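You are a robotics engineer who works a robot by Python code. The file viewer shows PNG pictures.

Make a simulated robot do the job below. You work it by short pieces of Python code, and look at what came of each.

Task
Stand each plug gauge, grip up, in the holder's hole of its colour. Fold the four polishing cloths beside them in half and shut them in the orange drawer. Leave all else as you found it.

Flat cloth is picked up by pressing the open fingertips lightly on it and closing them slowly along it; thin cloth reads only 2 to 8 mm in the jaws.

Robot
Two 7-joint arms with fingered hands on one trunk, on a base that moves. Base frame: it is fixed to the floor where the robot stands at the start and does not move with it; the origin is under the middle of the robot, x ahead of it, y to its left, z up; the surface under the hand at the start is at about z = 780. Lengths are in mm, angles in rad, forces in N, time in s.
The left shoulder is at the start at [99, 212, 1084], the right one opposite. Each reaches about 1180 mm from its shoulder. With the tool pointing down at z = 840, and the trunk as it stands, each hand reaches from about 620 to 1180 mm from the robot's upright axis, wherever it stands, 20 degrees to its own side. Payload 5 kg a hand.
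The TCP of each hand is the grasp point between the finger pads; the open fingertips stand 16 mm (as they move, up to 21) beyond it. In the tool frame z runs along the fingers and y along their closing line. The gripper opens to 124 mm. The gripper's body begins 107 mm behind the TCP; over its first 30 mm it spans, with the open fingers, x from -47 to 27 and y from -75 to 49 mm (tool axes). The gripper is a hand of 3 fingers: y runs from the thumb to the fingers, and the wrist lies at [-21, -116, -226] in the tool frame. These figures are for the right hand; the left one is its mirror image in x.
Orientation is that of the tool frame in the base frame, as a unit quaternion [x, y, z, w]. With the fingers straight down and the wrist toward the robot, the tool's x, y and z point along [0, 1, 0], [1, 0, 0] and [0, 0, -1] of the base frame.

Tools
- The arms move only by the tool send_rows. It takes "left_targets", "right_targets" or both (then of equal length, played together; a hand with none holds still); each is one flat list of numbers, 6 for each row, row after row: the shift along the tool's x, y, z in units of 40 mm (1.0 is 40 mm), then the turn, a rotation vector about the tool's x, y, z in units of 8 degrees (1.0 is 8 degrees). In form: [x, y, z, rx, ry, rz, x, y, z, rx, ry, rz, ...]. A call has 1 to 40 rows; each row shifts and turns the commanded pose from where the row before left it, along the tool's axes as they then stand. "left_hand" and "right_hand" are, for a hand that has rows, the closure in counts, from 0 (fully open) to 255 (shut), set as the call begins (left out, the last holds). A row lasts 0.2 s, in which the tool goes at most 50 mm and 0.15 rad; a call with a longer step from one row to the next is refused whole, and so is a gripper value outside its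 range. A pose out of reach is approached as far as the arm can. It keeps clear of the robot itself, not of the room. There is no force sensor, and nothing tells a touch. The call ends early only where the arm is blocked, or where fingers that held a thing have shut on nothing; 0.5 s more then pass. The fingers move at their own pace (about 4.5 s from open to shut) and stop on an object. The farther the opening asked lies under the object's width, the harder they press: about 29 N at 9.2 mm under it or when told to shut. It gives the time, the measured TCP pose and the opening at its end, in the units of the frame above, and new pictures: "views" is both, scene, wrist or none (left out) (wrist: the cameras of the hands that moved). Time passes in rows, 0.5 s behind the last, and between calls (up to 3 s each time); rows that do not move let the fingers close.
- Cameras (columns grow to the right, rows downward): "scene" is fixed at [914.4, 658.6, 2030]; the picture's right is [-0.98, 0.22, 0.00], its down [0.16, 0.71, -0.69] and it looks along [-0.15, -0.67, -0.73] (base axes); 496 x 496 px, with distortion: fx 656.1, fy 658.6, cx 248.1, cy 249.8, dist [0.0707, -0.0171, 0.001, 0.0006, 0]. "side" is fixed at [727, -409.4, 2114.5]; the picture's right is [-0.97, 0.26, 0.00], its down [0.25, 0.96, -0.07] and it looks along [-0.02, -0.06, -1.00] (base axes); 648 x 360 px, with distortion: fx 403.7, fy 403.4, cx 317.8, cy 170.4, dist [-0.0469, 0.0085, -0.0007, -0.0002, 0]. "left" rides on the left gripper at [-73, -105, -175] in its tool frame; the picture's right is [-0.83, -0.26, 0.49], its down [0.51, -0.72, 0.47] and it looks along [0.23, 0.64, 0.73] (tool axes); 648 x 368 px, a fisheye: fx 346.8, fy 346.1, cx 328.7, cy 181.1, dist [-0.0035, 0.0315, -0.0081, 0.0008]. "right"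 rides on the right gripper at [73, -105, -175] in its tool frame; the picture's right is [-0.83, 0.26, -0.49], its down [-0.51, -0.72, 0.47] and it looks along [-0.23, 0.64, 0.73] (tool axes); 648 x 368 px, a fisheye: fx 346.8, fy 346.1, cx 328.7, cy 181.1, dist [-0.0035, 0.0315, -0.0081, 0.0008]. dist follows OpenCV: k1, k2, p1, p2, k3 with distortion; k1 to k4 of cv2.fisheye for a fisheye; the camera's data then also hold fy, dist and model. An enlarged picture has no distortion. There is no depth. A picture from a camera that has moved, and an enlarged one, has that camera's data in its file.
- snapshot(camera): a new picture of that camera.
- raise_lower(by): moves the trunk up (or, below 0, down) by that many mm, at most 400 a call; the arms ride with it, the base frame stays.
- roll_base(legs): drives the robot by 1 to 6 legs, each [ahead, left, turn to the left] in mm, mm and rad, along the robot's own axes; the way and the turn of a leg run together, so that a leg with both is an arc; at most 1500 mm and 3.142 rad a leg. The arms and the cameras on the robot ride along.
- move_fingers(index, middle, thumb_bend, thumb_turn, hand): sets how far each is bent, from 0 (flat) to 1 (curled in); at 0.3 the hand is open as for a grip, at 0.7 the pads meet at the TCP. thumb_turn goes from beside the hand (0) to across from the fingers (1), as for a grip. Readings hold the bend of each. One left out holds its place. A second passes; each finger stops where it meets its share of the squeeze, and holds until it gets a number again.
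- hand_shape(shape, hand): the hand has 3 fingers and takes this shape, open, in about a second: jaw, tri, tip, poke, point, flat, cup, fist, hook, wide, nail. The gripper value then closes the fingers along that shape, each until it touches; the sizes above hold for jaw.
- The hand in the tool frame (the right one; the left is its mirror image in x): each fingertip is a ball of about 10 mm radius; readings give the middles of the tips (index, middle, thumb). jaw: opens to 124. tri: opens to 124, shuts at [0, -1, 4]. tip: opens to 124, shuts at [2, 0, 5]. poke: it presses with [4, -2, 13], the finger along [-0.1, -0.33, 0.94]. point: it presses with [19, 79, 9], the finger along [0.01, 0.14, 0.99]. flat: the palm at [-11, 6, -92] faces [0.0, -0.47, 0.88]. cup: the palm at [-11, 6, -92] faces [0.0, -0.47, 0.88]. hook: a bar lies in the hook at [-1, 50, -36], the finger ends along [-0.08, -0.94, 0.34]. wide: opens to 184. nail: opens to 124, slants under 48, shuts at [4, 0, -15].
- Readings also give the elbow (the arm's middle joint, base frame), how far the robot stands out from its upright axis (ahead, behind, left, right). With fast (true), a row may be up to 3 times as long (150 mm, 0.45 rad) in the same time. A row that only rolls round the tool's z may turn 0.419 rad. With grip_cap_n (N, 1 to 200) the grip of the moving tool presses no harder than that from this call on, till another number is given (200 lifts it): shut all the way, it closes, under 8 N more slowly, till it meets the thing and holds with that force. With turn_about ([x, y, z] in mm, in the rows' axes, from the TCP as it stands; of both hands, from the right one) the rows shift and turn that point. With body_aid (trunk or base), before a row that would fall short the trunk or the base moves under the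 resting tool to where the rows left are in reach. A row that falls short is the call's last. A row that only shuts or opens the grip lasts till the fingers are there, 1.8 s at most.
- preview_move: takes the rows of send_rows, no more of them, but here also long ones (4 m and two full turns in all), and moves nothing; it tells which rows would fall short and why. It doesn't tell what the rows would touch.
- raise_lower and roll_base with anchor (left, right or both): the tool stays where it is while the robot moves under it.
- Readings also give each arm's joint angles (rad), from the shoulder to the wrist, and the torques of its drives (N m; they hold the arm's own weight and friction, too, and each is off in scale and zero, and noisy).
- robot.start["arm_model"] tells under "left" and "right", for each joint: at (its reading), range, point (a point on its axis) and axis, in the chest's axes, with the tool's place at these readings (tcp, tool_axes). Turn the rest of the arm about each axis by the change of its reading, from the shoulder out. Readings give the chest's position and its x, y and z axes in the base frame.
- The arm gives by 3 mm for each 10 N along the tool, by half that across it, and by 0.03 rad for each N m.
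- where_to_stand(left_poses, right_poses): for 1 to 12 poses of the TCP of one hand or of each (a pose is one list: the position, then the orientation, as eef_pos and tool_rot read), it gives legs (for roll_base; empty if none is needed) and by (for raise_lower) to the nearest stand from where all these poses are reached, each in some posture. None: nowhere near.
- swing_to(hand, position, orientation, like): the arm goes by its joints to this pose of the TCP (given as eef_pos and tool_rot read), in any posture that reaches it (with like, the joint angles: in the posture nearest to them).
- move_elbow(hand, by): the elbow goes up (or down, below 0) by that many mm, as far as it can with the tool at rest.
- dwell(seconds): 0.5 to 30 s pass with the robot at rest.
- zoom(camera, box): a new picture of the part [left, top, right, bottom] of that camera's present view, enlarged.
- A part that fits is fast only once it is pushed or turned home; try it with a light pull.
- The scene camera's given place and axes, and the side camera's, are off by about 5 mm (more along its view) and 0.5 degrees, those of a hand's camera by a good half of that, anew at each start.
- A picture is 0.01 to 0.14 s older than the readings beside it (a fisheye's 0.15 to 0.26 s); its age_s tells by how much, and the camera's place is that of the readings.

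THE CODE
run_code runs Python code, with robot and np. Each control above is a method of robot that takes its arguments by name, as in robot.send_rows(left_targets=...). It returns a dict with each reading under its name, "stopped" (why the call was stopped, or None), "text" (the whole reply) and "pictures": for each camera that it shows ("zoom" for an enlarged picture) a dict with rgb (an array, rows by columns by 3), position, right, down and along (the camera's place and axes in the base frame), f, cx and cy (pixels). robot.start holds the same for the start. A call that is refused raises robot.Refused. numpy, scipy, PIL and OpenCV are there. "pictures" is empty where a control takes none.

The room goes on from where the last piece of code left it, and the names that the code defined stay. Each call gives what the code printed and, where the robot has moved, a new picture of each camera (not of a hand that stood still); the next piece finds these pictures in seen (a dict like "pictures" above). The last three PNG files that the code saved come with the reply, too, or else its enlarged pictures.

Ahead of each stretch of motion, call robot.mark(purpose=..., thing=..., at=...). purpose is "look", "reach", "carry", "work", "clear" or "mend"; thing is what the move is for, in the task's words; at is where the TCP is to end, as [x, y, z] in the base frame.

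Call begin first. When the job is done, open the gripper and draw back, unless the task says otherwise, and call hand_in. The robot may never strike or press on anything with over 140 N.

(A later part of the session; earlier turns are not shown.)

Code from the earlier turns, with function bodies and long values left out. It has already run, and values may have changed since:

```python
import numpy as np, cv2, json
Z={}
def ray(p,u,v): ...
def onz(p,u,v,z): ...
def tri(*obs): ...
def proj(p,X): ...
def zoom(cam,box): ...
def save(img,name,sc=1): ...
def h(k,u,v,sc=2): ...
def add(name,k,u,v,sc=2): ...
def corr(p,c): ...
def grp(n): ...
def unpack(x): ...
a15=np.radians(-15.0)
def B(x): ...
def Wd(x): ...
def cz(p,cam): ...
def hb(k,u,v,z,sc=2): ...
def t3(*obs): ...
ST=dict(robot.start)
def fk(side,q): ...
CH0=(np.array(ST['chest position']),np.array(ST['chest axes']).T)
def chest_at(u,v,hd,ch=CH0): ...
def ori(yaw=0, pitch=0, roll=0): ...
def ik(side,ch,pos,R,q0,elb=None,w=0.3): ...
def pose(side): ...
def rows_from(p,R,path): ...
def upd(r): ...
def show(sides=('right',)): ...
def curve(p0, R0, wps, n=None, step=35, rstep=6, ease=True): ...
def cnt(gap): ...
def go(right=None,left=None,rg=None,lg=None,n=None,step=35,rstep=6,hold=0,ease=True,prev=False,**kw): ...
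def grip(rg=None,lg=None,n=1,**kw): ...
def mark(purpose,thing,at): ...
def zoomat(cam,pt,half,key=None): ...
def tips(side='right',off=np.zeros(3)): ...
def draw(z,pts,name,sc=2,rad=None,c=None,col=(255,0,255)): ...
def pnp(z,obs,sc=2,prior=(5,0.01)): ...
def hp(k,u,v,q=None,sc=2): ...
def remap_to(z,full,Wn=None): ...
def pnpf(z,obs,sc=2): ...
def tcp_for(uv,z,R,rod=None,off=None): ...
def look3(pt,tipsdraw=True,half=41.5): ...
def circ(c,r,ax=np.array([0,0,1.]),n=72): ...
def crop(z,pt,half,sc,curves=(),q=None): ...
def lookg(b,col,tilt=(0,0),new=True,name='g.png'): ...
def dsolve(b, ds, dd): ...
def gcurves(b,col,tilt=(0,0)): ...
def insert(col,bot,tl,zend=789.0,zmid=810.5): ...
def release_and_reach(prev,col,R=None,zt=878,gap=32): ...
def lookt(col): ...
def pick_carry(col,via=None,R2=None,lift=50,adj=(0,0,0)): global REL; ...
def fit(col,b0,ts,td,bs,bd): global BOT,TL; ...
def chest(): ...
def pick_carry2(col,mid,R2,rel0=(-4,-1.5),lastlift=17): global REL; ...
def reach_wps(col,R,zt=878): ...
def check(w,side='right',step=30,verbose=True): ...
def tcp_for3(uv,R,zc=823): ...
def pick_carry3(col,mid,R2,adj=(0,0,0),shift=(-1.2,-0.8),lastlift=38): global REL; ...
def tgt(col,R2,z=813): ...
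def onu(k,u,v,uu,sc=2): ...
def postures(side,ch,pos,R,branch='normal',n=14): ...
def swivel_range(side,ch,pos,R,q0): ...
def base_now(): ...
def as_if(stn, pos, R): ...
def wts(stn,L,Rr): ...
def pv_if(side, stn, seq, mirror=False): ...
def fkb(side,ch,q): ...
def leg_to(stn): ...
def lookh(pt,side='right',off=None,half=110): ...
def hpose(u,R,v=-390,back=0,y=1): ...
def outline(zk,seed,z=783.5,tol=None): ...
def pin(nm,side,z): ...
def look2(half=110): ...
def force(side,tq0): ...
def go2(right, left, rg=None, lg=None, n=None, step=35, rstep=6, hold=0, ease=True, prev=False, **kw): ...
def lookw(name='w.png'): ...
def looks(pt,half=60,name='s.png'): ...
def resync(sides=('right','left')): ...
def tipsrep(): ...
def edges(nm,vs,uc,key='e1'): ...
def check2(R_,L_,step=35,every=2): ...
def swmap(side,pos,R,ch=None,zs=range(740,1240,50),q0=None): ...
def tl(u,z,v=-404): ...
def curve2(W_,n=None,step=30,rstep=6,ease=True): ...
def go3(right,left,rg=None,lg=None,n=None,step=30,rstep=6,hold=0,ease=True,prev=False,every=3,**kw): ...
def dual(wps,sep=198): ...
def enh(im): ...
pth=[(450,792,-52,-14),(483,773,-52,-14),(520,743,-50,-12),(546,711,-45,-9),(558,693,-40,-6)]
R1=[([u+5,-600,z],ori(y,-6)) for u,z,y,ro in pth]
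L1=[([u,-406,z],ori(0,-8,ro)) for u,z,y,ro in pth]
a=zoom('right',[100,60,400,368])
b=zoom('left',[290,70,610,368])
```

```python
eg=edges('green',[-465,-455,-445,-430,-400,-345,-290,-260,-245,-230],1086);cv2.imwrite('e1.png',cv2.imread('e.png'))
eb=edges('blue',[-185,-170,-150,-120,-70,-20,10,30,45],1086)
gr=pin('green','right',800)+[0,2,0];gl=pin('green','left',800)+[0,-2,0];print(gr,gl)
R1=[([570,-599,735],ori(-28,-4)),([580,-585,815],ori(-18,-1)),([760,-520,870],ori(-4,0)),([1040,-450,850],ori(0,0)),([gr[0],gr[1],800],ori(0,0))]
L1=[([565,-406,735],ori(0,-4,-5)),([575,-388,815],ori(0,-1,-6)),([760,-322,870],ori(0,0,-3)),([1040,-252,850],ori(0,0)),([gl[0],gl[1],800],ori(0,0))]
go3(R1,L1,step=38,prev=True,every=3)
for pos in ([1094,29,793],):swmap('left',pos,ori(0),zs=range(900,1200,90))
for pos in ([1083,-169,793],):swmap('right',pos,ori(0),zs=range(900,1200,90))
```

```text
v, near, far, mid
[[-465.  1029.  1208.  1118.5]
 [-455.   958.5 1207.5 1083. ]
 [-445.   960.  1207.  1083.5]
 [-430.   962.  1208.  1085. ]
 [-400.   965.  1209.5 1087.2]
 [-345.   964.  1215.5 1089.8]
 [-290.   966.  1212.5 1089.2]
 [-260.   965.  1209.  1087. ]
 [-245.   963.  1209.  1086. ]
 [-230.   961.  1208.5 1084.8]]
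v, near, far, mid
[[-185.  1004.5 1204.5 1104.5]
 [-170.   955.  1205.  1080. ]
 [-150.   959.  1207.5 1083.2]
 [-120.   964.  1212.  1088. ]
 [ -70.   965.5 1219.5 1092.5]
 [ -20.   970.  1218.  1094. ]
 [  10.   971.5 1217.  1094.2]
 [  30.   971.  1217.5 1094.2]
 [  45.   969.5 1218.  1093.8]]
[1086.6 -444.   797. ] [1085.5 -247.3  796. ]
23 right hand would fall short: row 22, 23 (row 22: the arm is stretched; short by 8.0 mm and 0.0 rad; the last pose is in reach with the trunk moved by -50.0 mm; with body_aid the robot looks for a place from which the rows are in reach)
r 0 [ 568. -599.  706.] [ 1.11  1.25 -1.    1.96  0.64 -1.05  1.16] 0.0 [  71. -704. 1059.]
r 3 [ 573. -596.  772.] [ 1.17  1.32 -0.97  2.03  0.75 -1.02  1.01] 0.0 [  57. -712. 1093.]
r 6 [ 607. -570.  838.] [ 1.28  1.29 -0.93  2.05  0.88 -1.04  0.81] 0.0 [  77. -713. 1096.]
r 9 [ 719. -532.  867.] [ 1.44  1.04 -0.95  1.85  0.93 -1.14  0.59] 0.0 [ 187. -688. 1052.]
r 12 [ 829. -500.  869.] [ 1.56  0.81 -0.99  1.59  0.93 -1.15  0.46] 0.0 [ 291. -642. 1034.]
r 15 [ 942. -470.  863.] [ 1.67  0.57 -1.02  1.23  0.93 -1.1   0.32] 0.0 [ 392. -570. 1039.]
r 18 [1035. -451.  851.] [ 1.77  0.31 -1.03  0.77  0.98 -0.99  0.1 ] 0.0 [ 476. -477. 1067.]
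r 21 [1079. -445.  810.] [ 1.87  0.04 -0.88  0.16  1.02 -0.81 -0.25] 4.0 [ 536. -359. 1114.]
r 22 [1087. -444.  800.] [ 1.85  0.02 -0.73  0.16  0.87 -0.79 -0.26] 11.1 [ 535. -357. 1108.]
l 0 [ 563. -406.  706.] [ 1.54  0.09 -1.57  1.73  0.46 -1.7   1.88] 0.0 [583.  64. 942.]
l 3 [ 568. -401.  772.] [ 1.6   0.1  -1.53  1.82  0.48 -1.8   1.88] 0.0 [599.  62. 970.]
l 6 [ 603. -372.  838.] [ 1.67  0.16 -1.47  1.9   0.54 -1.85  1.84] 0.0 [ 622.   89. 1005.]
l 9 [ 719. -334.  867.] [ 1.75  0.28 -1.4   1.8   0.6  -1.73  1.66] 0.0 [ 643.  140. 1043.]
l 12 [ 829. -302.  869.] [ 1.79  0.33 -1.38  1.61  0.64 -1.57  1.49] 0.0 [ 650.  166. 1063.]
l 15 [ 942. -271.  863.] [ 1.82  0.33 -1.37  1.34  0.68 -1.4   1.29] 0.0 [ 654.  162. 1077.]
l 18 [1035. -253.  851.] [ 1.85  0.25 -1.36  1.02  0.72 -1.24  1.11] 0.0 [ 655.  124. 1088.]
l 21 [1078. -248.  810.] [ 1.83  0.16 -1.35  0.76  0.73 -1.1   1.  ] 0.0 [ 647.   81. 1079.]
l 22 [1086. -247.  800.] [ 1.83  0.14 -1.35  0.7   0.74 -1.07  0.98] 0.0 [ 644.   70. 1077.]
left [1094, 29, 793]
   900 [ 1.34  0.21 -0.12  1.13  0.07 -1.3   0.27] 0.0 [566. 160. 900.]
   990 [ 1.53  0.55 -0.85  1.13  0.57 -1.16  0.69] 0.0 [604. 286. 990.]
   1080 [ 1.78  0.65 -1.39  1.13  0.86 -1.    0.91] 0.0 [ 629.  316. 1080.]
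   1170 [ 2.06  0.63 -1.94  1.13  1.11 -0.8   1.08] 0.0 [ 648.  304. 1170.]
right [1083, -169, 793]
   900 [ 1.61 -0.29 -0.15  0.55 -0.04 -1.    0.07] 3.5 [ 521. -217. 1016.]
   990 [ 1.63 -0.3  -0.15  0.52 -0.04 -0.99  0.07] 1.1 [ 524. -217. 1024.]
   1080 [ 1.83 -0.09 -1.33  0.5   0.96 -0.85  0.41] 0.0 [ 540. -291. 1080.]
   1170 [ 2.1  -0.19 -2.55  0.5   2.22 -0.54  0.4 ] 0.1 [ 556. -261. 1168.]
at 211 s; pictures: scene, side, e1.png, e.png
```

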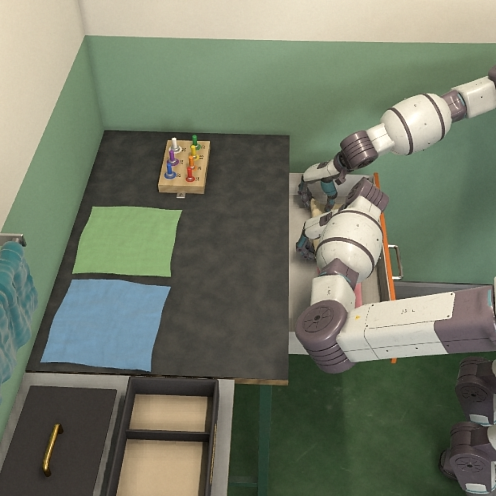

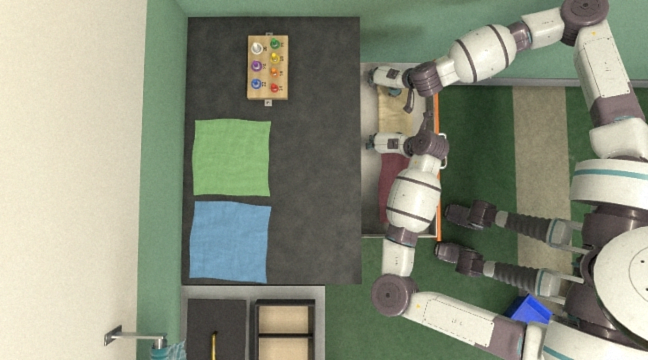

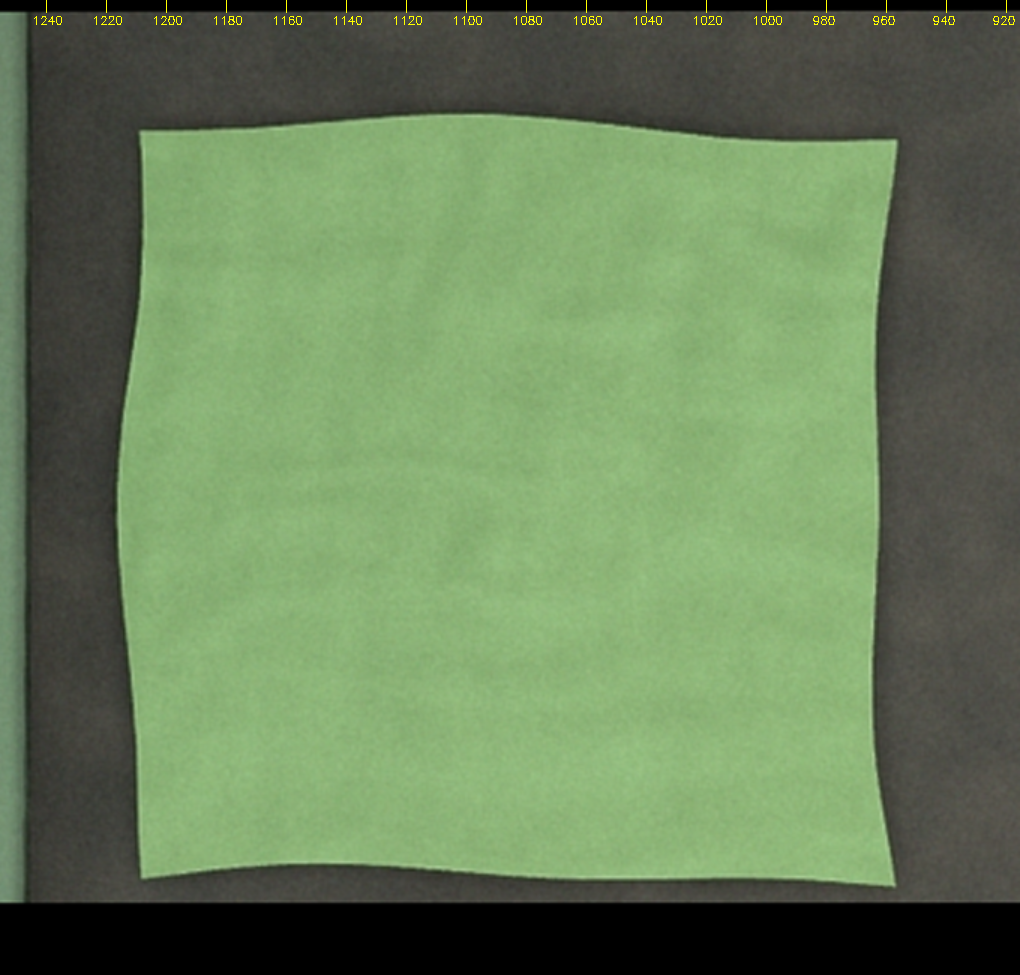

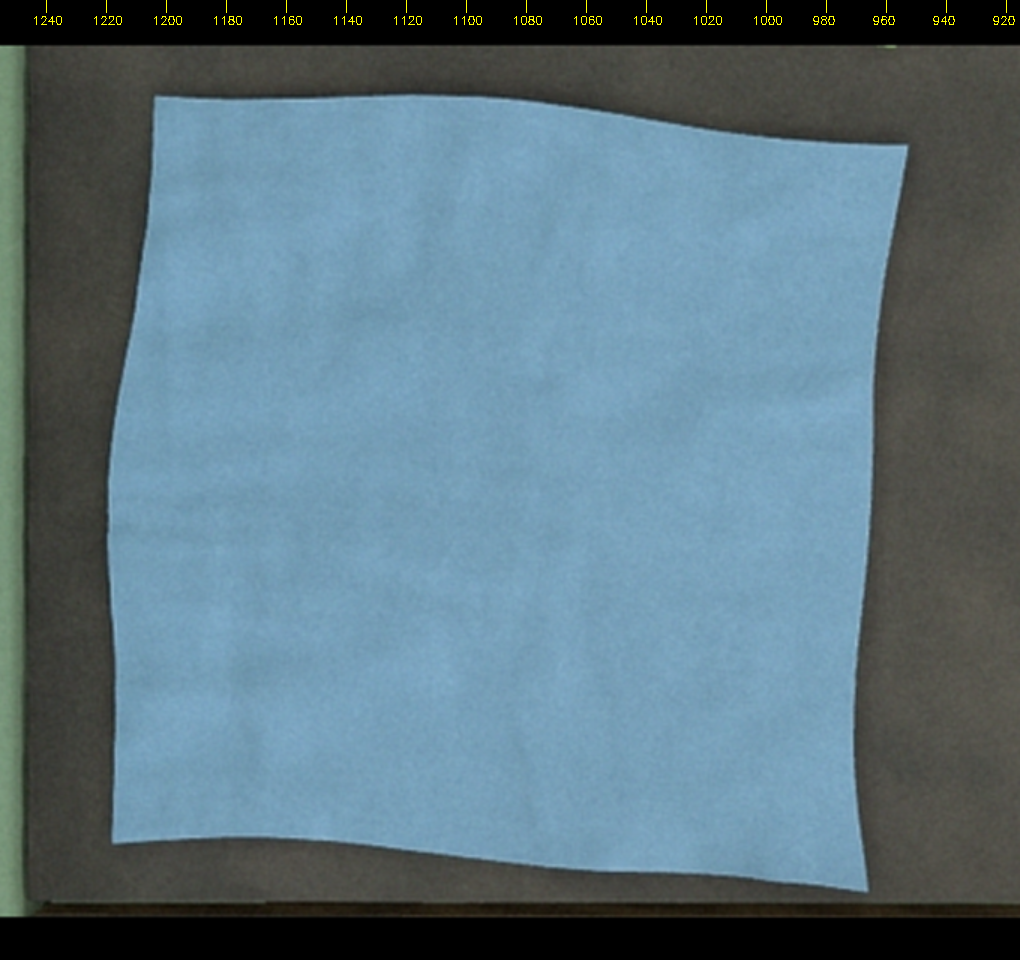

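```python
print(CH0, chest())
bu,bv=B(base_now()[0])[:2];hd=np.degrees(base_now()[1]-a15);print(bu,bv,hd)
c0=chest_at(bu,bv,hd);c1=chest();print(c0[0],c1[0])
def sim(R_,L_,ch,step=38,every=3):
    P=curve2({'right':R_,'left':L_},None,step);np.set_printoptions(precision=2)
    for s in P:
        q=np.array(ST[s+'_joint angles'])
        for i,(pp_,RR) in enumerate(P[s]):
            q,e,pts=ik(s,ch,pp_,RR,q)
            if i%every==0 or i==len(P[s])-1: print(s[0],i,B(pp_).round(),q,round(e,1),pts[3].round())
    np.set_printoptions(precision=1)
R2,L2=dual([(1075,-350,905,0),(850,-420,915,0,-5),(660,-500,905,0,-10),(610,-503,850,0,-10),(605,-503,800,3,-10),(535,-503,755,9,-10),(500,-503,705,10,-6)],196)
for f in (0.0,0.4):
    print(f);sim(R1+R2,L1+L2,(c0[0]*(1-f)+c1[0]*f,c1[1]),every=4)
```

```text
(array([  83.2,    0. , 1096.3]), array([[ 0.8, -0. ,  0.6],
       [ 0. ,  1. ,  0. ],
       [-0.6,  0. ,  0.8]])) (array([ 103.5,  -64.7, 1207.9]), array([[ 0.7,  0.5,  0.4],
       [-0.4,  0.9, -0.3],
       [-0.5,  0. ,  0.9]]))
56.66493974381509 -20.223120526511362 -15.252171582907469
[ 121.4  -76.1 1096.3] [ 103.5  -64.7 1207.9]
0.0
r 0 [ 568. -599.  704.] [ 1.2   1.37 -0.93  2.12  0.8  -1.17  1.13] 0.0 [  65. -722. 1003.]
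r 4 [ 573. -596.  771.] [ 1.26  1.42 -0.88  2.16  0.93 -1.15  0.97] 0.0 [  53. -725. 1029.]
r 8 [ 604. -572.  836.] [ 1.37  1.37 -0.82  2.15  1.05 -1.2   0.77] 0.0 [  79. -726. 1023.]
r 12 [ 740. -526.  869.] [ 1.56  1.02 -0.86  1.89  1.05 -1.33  0.55] 0.0 [ 230. -697.  968.]
r 16 [ 888. -484.  867.] [ 1.7   0.71 -0.94  1.51  0.98 -1.31  0.41] 0.0 [ 368. -627.  959.]
r 20 [1029. -452.  852.] [ 1.83  0.4  -0.98  0.98  0.97 -1.18  0.2 ] 0.0 [ 482. -520.  987.]
r 24 [1081. -446.  870.] [ 1.93  0.24 -0.98  0.65  1.   -1.12  0.05] 0.0 [ 528. -456. 1029.]
r 28 [ 996. -471.  912.] [ 1.87  0.48 -0.96  1.11  1.   -1.28  0.22] 0.0 [ 462. -553. 1006.]
r 32 [ 831. -525.  915.] [ 1.71  0.84 -0.88  1.62  1.09 -1.36  0.35] 0.0 [ 319. -663.  979.]
r 36 [ 691. -591.  909.] [ 1.56  1.18 -0.8   1.88  1.25 -1.27  0.34] 0.0 [ 166. -718. 1002.]
r 40 [ 608. -601.  828.] [ 1.35  1.43 -0.85  2.05  1.24 -0.97  0.39] 0.0 [  56. -727. 1039.]
r 44 [ 545. -601.  763.] [ 1.2   1.63 -0.98  2.17  1.02 -0.56  0.58] 0.0 [ -14. -717. 1098.]
r 48 [ 505. -601.  715.] [ 1.17  1.69 -1.14  2.2   0.72 -0.4   0.81] 0.0 [ -33. -712. 1117.]
r 49 [ 500. -601.  705.] [ 1.17  1.69 -1.17  2.2   0.66 -0.38  0.86] 0.0 [ -34. -711. 1116.]
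l 0 [ 563. -406.  704.] [ 1.62  0.08 -1.47  1.88  0.57 -1.88  1.88] 0.0 [623.  46. 869.]
l 4 [ 568. -402.  771.] [ 1.69  0.07 -1.42  1.94  0.61 -1.98  1.88] 0.0 [636.  37. 901.]
l 8 [ 599. -374.  836.] [ 1.83  0.14 -1.4   1.99  0.73 -1.98  1.9 ] 0.0 [665.  63. 966.]
l 12 [ 740. -328.  869.] [ 1.9   0.29 -1.34  1.85  0.77 -1.82  1.65] 0.0 [ 682.  137. 1004.]
l 16 [ 889. -285.  867.] [ 1.93  0.37 -1.33  1.58  0.78 -1.62  1.38] 0.0 [ 685.  171. 1019.]
l 20 [1029. -253.  852.] [ 1.96  0.31 -1.34  1.18  0.8  -1.4   1.12] 0.0 [ 686.  145. 1029.]
l 24 [1081. -249.  870.] [ 2.    0.25 -1.32  0.97  0.83 -1.33  1.  ] 0.0 [ 686.  112. 1047.]
l 28 [ 997. -276.  912.] [ 2.01  0.31 -1.3   1.27  0.83 -1.49  1.17] 0.0 [ 688.  145. 1053.]
l 32 [ 831. -329.  915.] [ 1.97  0.31 -1.3   1.66  0.81 -1.7   1.49] 0.0 [ 686.  143. 1035.]
l 36 [ 691. -395.  909.] [ 1.93  0.17 -1.31  1.83  0.78 -1.85  1.76] 0.0 [ 678.   78. 1016.]
l 40 [ 608. -405.  828.] [ 1.83  0.12 -1.43  1.95  0.66 -1.9   1.94] 0.0 [662.  54. 965.]
l 44 [ 545. -405.  763.] [ 1.77  0.04 -1.6   2.01  0.49 -1.99  2.1 ] 0.0 [642.  21. 930.]
l 48 [ 505. -405.  715.] [ 1.83 -0.05 -1.78  1.98  0.57 -1.99  2.27] 0.0 [635. -21. 955.]
l 49 [ 500. -405.  705.] [ 1.83 -0.07 -1.8   1.97  0.57 -1.99  2.28] 0.0 [632. -27. 953.]
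0.4
r 0 [ 568. -599.  704.] [ 1.16  1.33 -0.96  2.06  0.73 -1.12  1.15] 0.0 [  67. -716. 1026.]
r 4 [ 573. -596.  771.] [ 1.22  1.39 -0.92  2.12  0.85 -1.09  0.99] 0.0 [  54. -721. 1056.]
r 8 [ 604. -572.  836.] [ 1.32  1.35 -0.87  2.12  0.97 -1.13  0.79] 0.0 [  75. -722. 1055.]
r 12 [ 740. -526.  869.] [ 1.52  1.02 -0.9   1.86  1.   -1.25  0.55] 0.0 [ 219. -691. 1000.]
r 16 [ 888. -484.  867.] [ 1.66  0.71 -0.97  1.48  0.96 -1.24  0.41] 0.0 [ 357. -620.  989.]
r 20 [1029. -452.  852.] [ 1.8   0.38 -1.    0.93  0.97 -1.11  0.17] 0.0 [ 476. -509. 1017.]
r 24 [1081. -446.  870.] [ 1.91  0.2  -0.98  0.56  1.01 -1.04  0.  ] 0.0 [ 525. -438. 1062.]
r 28 [ 996. -471.  912.] [ 1.83  0.47 -0.98  1.07  0.99 -1.21  0.2 ] 0.0 [ 453. -545. 1033.]
r 32 [ 831. -525.  915.] [ 1.67  0.84 -0.91  1.6   1.07 -1.29  0.34] 0.0 [ 307. -658. 1009.]
r 36 [ 691. -591.  909.] [ 1.51  1.18 -0.84  1.86  1.21 -1.19  0.33] 0.0 [ 155. -714. 1036.]
r 40 [ 608. -601.  828.] [ 1.31  1.4  -0.89  2.02  1.18 -0.91  0.4 ] 0.0 [  56. -723. 1070.]
r 44 [ 545. -601.  763.] [ 1.14  1.58 -1.    2.12  0.91 -0.53  0.63] 0.0 [  -7. -718. 1120.]
r 48 [ 505. -601.  715.] [ 1.09  1.63 -1.12  2.14  0.58 -0.37  0.91] 0.0 [ -22. -715. 1135.]
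r 49 [ 500. -601.  705.] [ 1.08  1.63 -1.15  2.14  0.51 -0.36  0.96] 0.0 [ -22. -715. 1134.]
l 0 [ 563. -406.  704.] [ 1.59  0.09 -1.52  1.83  0.52 -1.81  1.88] 0.0 [608.  55. 898.]
l 4 [ 568. -402.  771.] [ 1.65  0.08 -1.47  1.9   0.55 -1.91  1.88] 0.0 [622.  49. 928.]
l 8 [ 599. -374.  836.] [ 1.73  0.14 -1.39  1.96  0.61 -1.96  1.84] 0.0 [642.  72. 963.]
l 12 [ 740. -328.  869.] [ 1.81  0.29 -1.32  1.82  0.67 -1.8   1.61] 0.0 [ 664.  139. 1005.]
l 16 [ 889. -285.  867.] [ 1.85  0.35 -1.3   1.55  0.7  -1.59  1.36] 0.0 [ 670.  169. 1026.]
l 20 [1029. -253.  852.] [ 1.89  0.29 -1.3   1.14  0.73 -1.36  1.1 ] 0.0 [ 673.  139. 1042.]
l 24 [1081. -249.  870.] [ 1.93  0.22 -1.28  0.92  0.76 -1.28  0.98] 0.0 [ 673.  104. 1062.]
l 28 [ 997. -276.  912.] [ 1.93  0.3  -1.27  1.24  0.76 -1.45  1.16] 0.0 [ 676.  141. 1064.]
l 32 [ 831. -329.  915.] [ 1.88  0.3  -1.27  1.64  0.72 -1.68  1.47] 0.0 [ 672.  143. 1038.]
l 36 [ 691. -395.  909.] [ 1.83  0.17 -1.3   1.82  0.67 -1.83  1.71] 0.0 [ 660.   81. 1014.]
l 40 [ 608. -405.  828.] [ 1.73  0.12 -1.42  1.92  0.55 -1.87  1.88] 0.0 [640.  62. 961.]
l 44 [ 545. -405.  763.] [ 1.65  0.05 -1.6   1.97  0.35 -1.95  2.02] 0.0 [616.  36. 923.]
l 48 [ 505. -405.  715.] [ 1.66 -0.02 -1.74  1.93  0.37 -1.99  2.13] 0.0 [605.   3. 924.]
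l 49 [ 500. -405.  705.] [ 1.66 -0.03 -1.76  1.92  0.37 -1.99  2.15] 0.0 [603.  -2. 924.]
at 211 s; pictures: none, as the robot has not moved
```

```python
mark('clear','yellow polishing cloth',[575,-595,790])
R1=[([569,-598,735],ori(-30,-3)),([570,-592,790],ori(-22,0))]
L1=[([563,-406,735],ori(0,-3,-6)),([564,-398,790],ori(0,0,-7))]
r=go3(R1,L1,step=30,ease=False,n=3)
R1=[([610,-560,850],ori(-14,0)),([750,-485,885],ori(-4,0)),([900,-452,895],ori(0,0)),([1060,-444,893],ori(0,0))]
L1=[([608,-363,850],ori(0,0,-7)),([750,-289,885],ori(0,0,-3)),([900,-256,895],ori(0,0)),([1060,-248,893],ori(0,0))]
mark('reach','green polishing cloth',[1088,-444,794])
if go3(R1,L1,step=38,prev=True,every=0):
    r=go3(R1,L1,rg=0,lg=0,step=38)
    r=upd(robot.raise_lower(by=-70));resync();show(['right','left'])
    looks([530,-380,680],100)
```

```text
right meas-cmd [ 0.7 -0.6 -1.4]
left meas-cmd [-0.5  0.2  0.1]
19 every row is in reach
right meas-cmd [ 0.7  1.1 -1.7]
left meas-cmd [-0.6 -0.2 -0.5]
right bench [1060.1 -443.5  823.4] ypr [ 0.2  0.1 -0.3] gap 118.4 elbow [ 511. -418.  984.] q [1.784, 0.148, -0.515, 0.689, 0.592, -1.15, -0.075] tips [[8.3, 69.2, 5.0], [-15.5, 70.8, 5.5], [0.2, -71.6, 1.3]]
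left bench [1058.8 -248.2  824.1] ypr [ 0.  -0.3  0. ] gap 115.6 elbow [629.  65. 939.] q [1.693, 0.093, -0.689, 0.995, 0.234, -1.415, 0.763] tips [[-8.7, 70.3, 4.5], [15.4, 71.0, 5.3], [0.4, -71.7, 2.6]]
t 218.0 base [49.5, -34.2, -0.526] chest [112.5, -69.9, 1142.0]
at 219 s; pictures: scene, right, left, side, s.png
```

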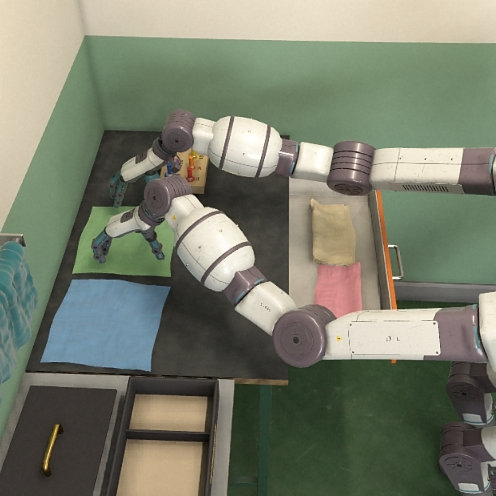

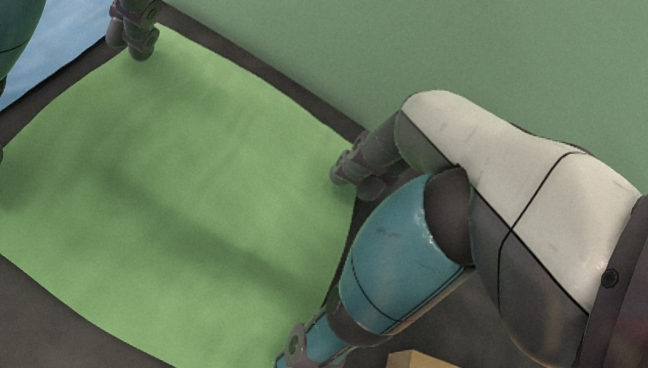

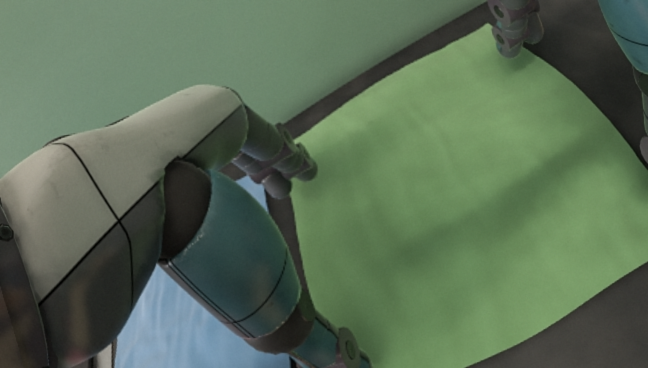

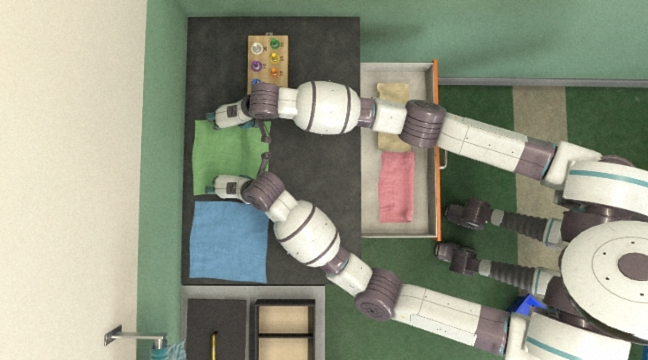

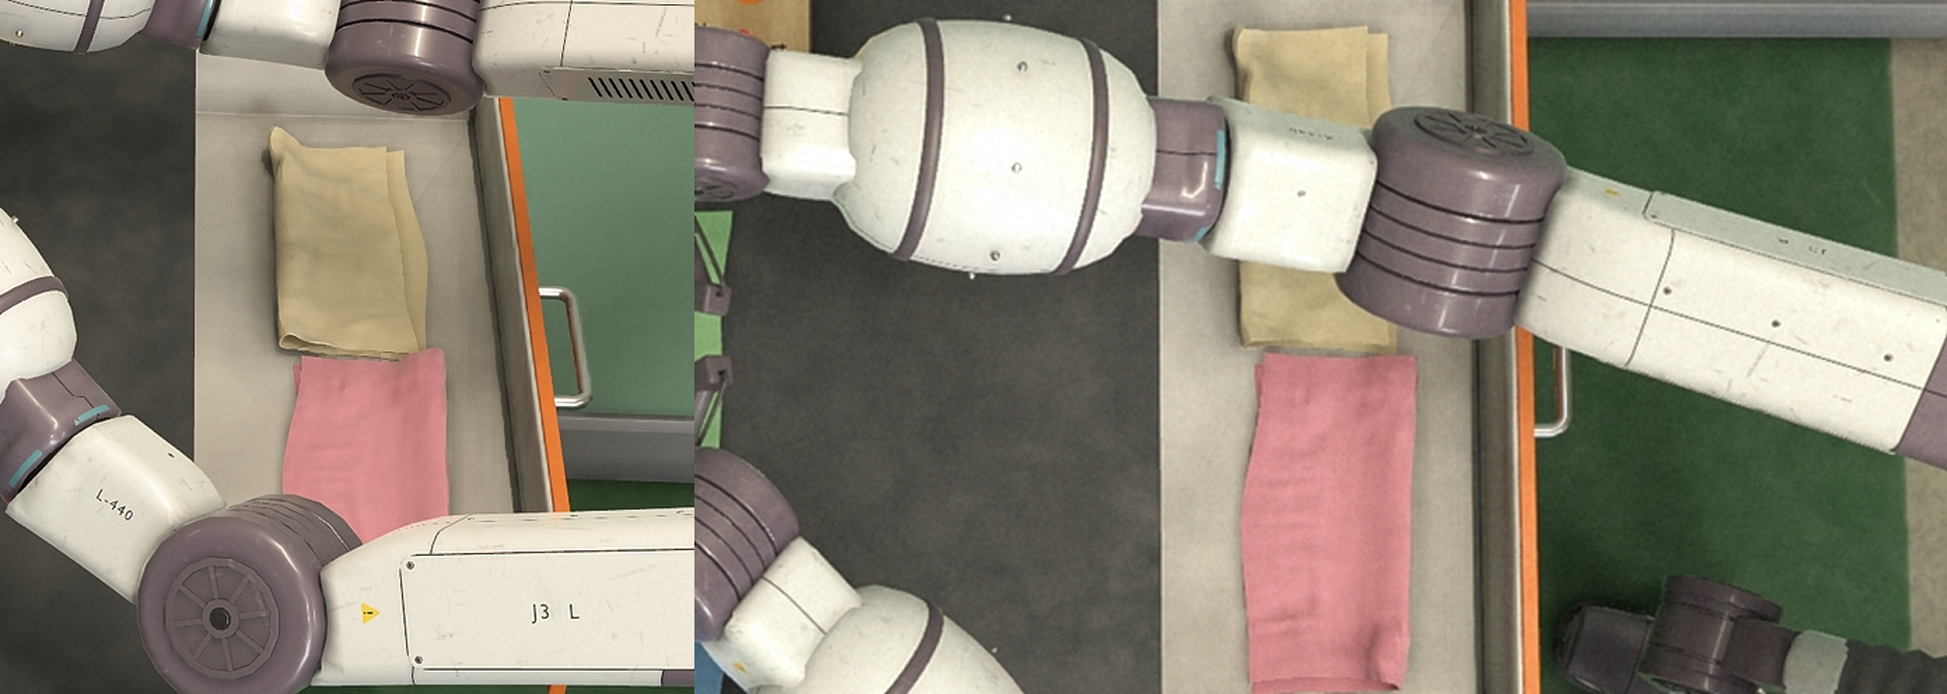

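```python
gr=np.array([1087.,-443.5]);gl=np.array([1087.,-247.5])
R1=[([1082,-443.5,812],ori(0,0)),([*gr,800],ori(0,0))];L1=[([1082,-247.5,812],ori(0,0)),([*gl,800],ori(0,0,0.5))]
if go3(R1,L1,step=14,prev=True,every=9):
    r=go3(R1,L1,step=14);show(['right','left'])
    TQ={s:np.array(ST[s+'_joint torques']) for s in ('right','left')}
    look2(150);lookw()
```

```text
4 every row is in reach
r 0 [1068. -444.  822.] [ 1.81  0.13 -0.51  0.63  0.59 -1.12 -0.09] 0.0 [ 517. -411.  995.]
r 3 [1087. -444.  800.] [ 1.89  0.06 -0.51  0.38  0.61 -0.99 -0.17] 0.0 [ 536. -384. 1031.]
l 0 [1067. -248.  822.] [ 1.71  0.08 -0.69  0.95  0.23 -1.39  0.75] 0.0 [630.  61. 945.]
l 3 [1087. -248.  800.] [ 1.73  0.06 -0.7   0.83  0.23 -1.31  0.73] 0.0 [631.  47. 956.]
right meas-cmd [ 0.4  0.2 -2.3]
left meas-cmd [ 0.7  0.3 -1.3]
right bench [1087.4 -443.3  797.7] ypr [-0.2 -0.1  0.2] gap 118.4 elbow [ 535. -386. 1025.] q [1.874, 0.068, -0.506, 0.407, 0.6, -0.995, -0.162] tips [[8.3, 69.2, 5.0], [-15.5, 70.8, 5.5], [0.2, -71.6, 1.3]]
left bench [1087.7 -247.2  798.7] ypr [-0.1  0.9 -0.3] gap 115.6 elbow [631.  44. 957.] q [1.735, 0.051, -0.693, 0.819, 0.227, -1.312, 0.728] tips [[-8.7, 70.3, 4.5], [15.4, 71.0, 5.3], [0.4, -71.7, 2.6]]
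t 222.5 base [49.5, -34.2, -0.526] chest [113.6, -70.2, 1141.9]
at 226 s; pictures: scene, right, left, side, w.png
```

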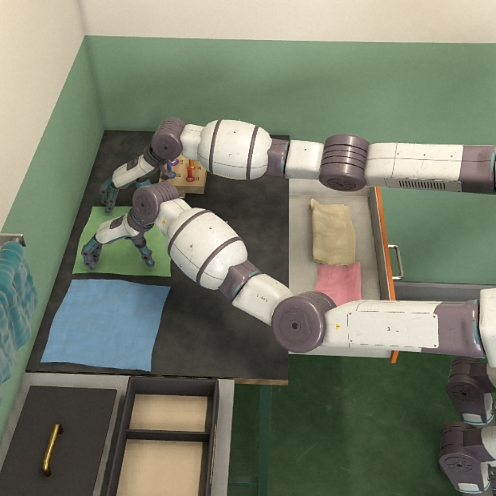

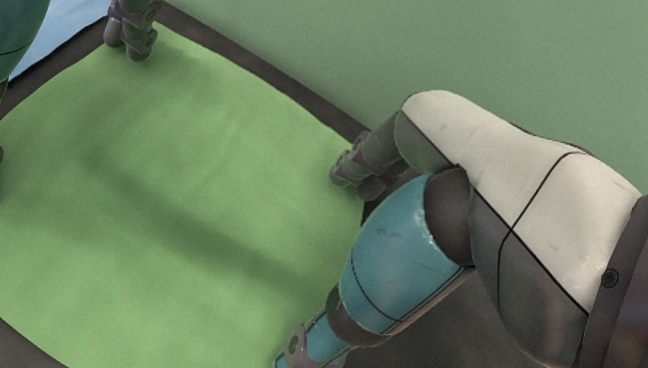

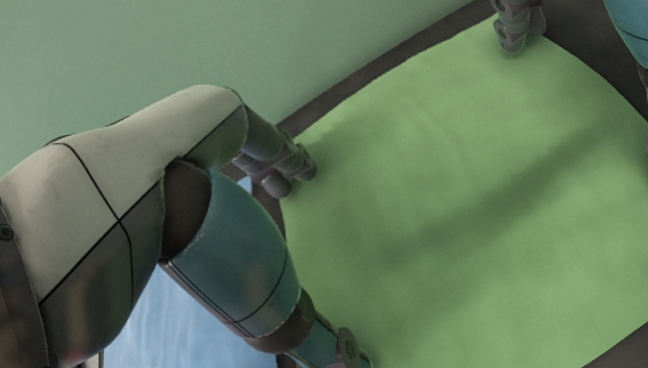

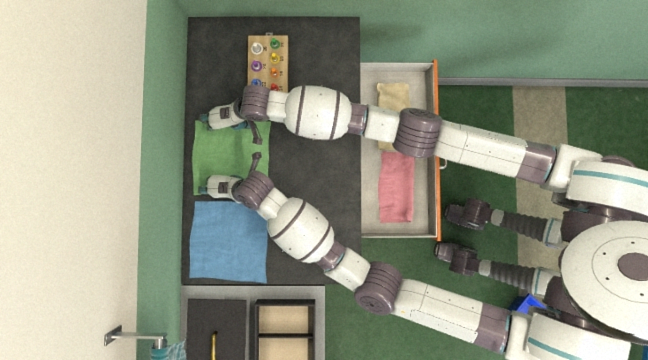

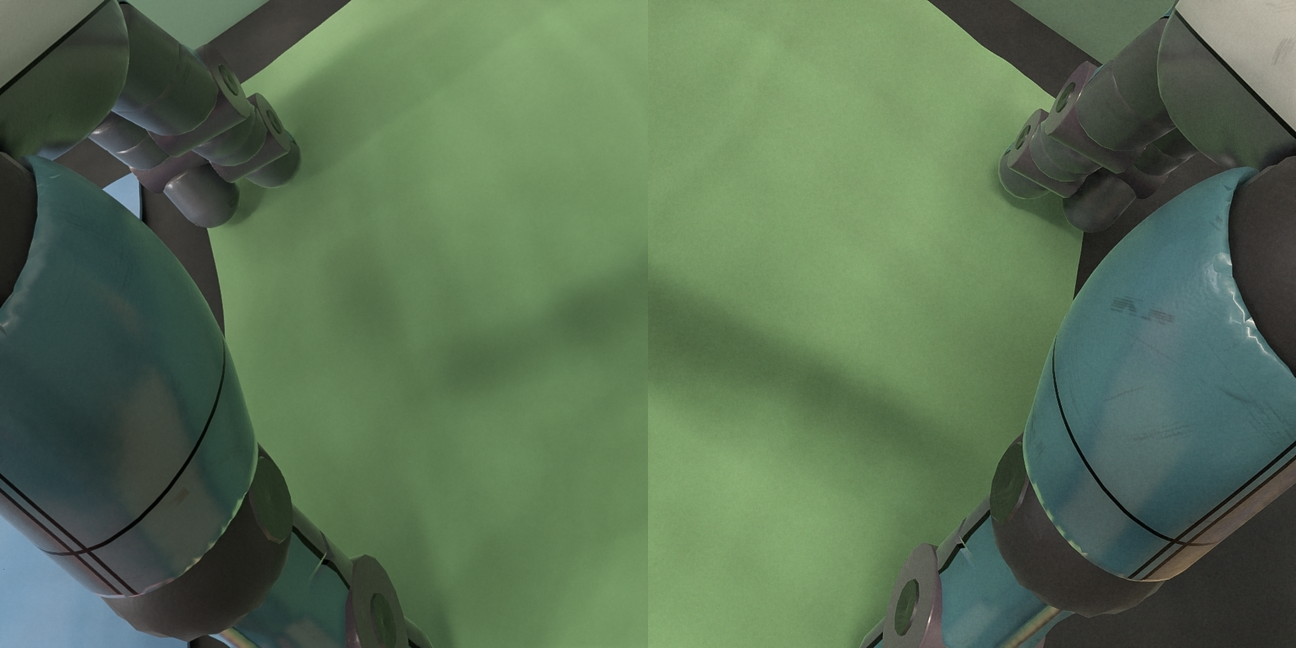

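```python
look2(130)
import os;print(os.getcwd(),[f for f in os.listdir('.') if f.startswith('p_')])
im=np.vstack([cv2.imread('p_right.png'),cv2.imread('p_left.png')]);cv2.imwrite('pp.png',cv2.resize(im,None,fx=0.8,fy=0.8,interpolation=cv2.INTER_AREA))
```

```text
/workdir/runs/start0 ['p_right.png', 'p_left.png']
at 230 s; pictures: pp.png
```

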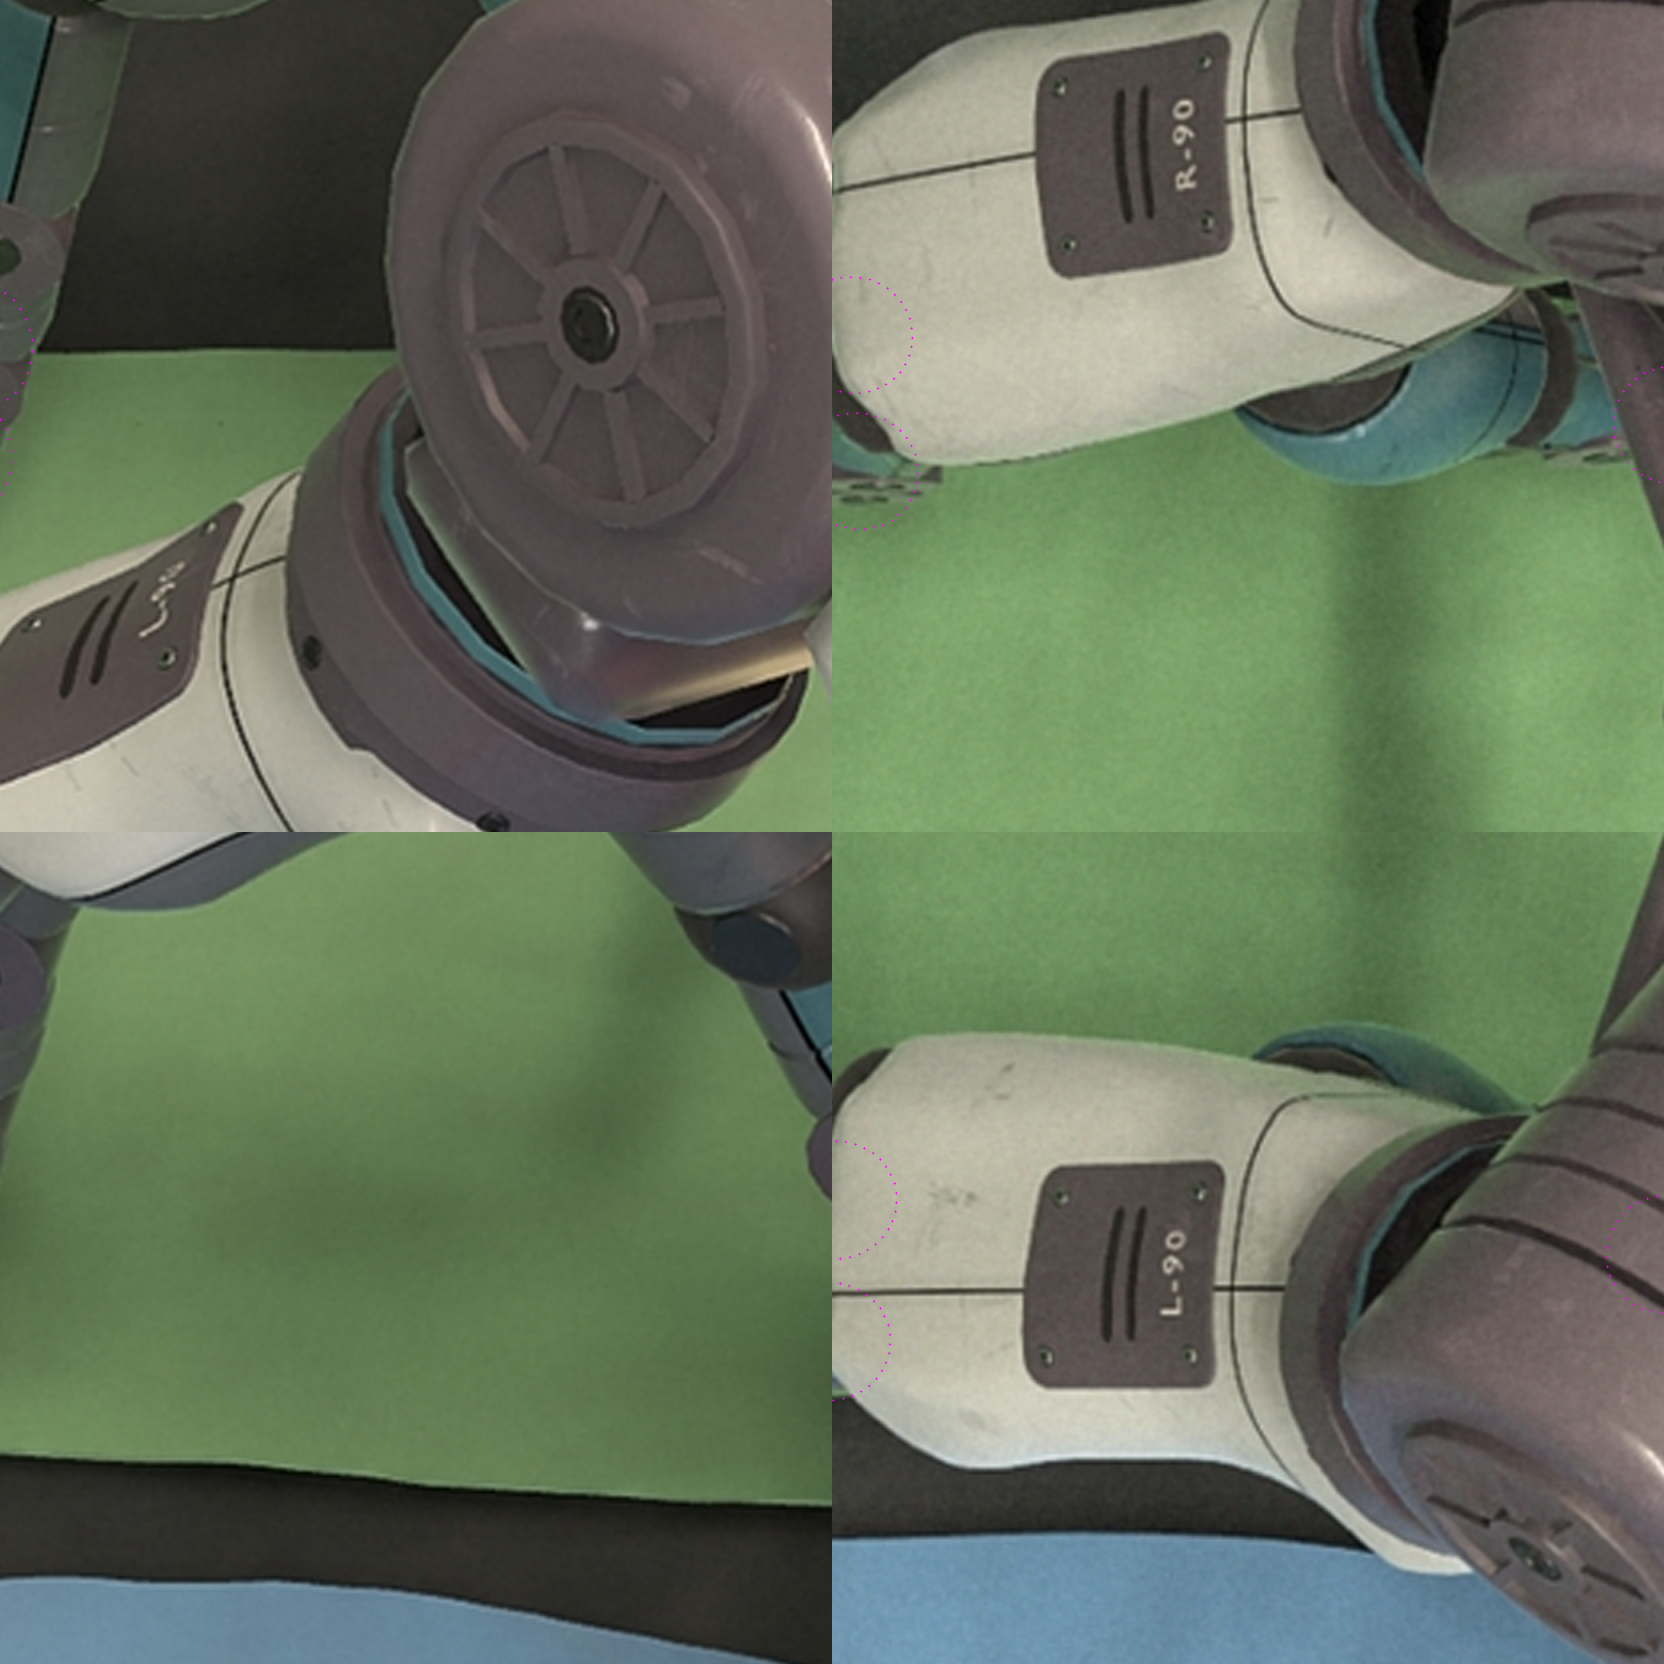

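```python
r=go3([([*gr,795.3],ori(0,0,-0.5))],[([*gl,794.3],ori(0,0,0.5))],n=2);show(['right','left'])
for s in TQ: print(s,force(s,TQ[s]))
lookw()
```

```text
right meas-cmd [ 1.  -0.  -1.6]
left meas-cmd [ 0.8  0.3 -0.3]
right bench [1088.  -443.5  793.7] ypr [-0.2 -0.5  0.3] gap 118.4 elbow [ 535. -383. 1025.] q [1.876, 0.065, -0.51, 0.393, 0.595, -0.983, -0.164] tips [[8.3, 69.2, 5.0], [-15.5, 70.8, 5.5], [0.2, -71.6, 1.3]]
left bench [1087.8 -247.2  794. ] ypr [-0.1  0.9 -0. ] gap 115.4 elbow [630.  45. 954.] q [1.728, 0.051, -0.695, 0.819, 0.222, -1.304, 0.731] tips [[-8.7, 70.3, 4.5], [15.4, 71.0, 5.3], [0.4, -71.7, 2.6]]
t 233.1 base [49.5, -34.2, -0.526] chest [113.3, -70.2, 1142.0]
right [ 0.8 -0.  -0.4]
left [-1.1 -0.2  2.8]
at 234 s; pictures: scene, right, left, side, w.png
```

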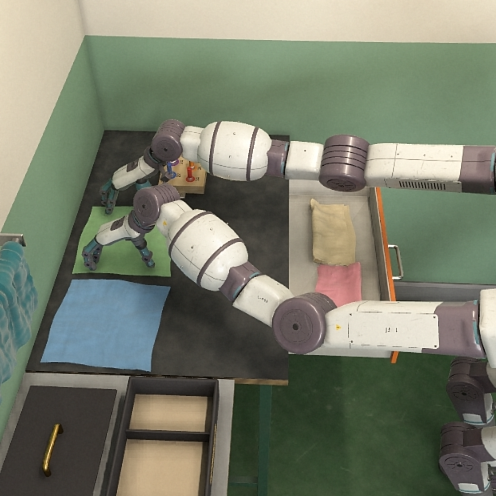

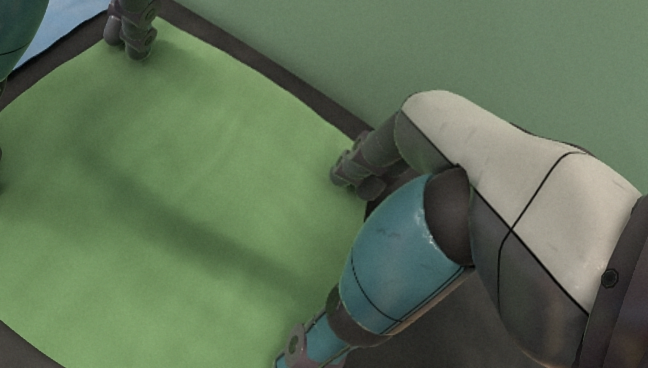

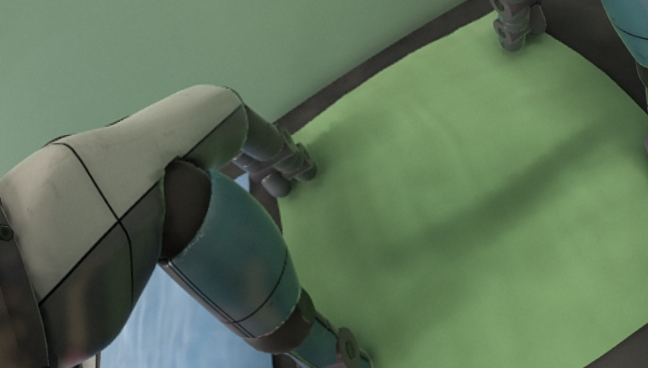

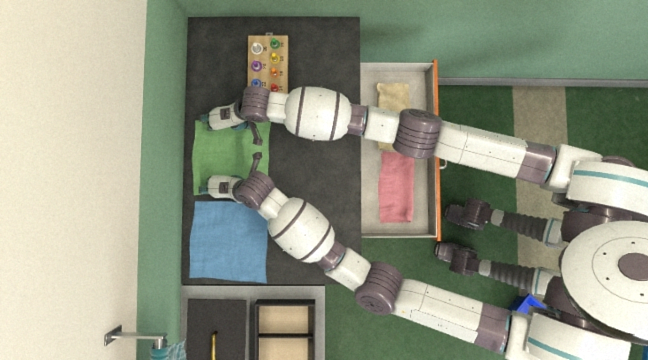

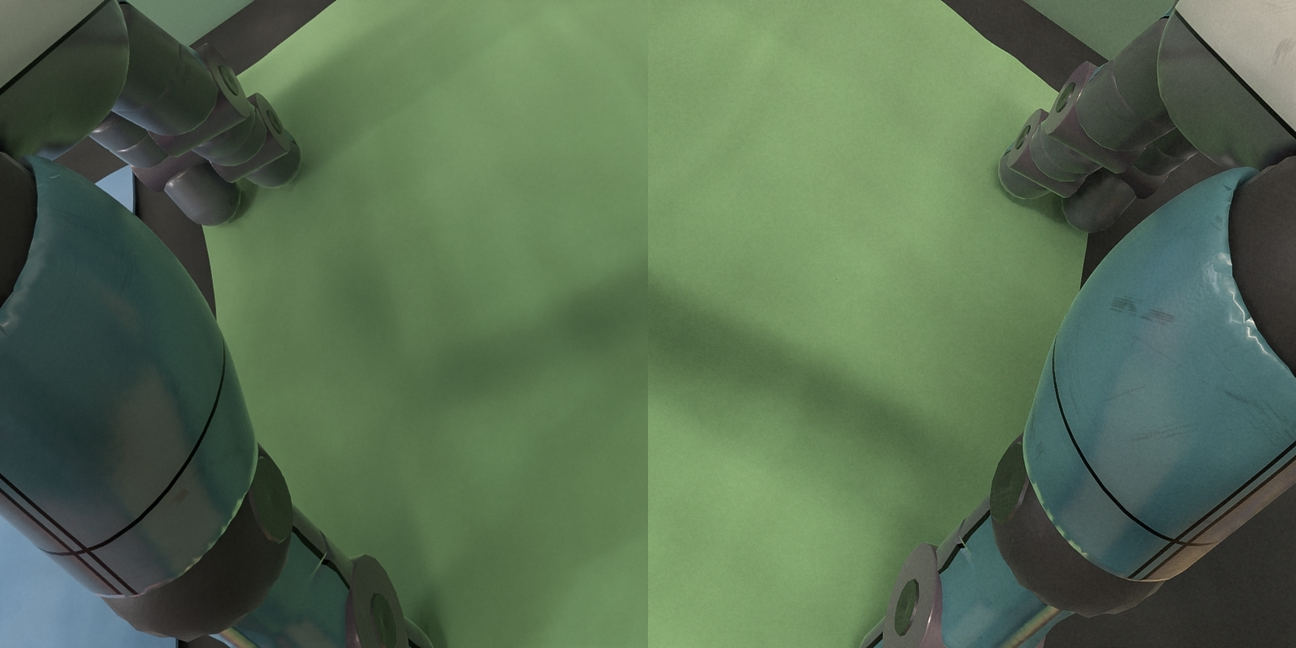

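```python
r=go3([([*gr,792.8],ori(0,0,-0.5))],[([*gl,793.5],ori(0,0,0.8))],n=1);show(['right','left'])
for s in TQ: print(s,force(s,TQ[s]))
lookw()
```

```text
right meas-cmd [ 0.2  0.6 -1.7]
left meas-cmd [0.3 0.5 0.2]
right bench [1087.2 -442.9  791.1] ypr [-0.2 -0.5  0.3] gap 118.4 elbow [ 534. -384. 1023.] q [1.871, 0.065, -0.51, 0.4, 0.593, -0.983, -0.162] tips [[8.3, 69.2, 5.0], [-15.5, 70.8, 5.5], [0.2, -71.6, 1.3]]
left bench [1087.3 -247.   793.7] ypr [0.  0.9 0.1] gap 115.6 elbow [630.  45. 953.] q [1.726, 0.052, -0.696, 0.822, 0.218, -1.306, 0.735] tips [[-8.7, 70.3, 4.5], [16.3, 71.4, 4.9], [0.4, -71.7, 2.6]]
t 236.4 base [49.5, -34.2, -0.526] chest [113.3, -70.1, 1142.0]
right [-0.5  0.6  0.2]
left [-1.5  1.1  4. ]
at 237 s; pictures: scene, side, w.png
```

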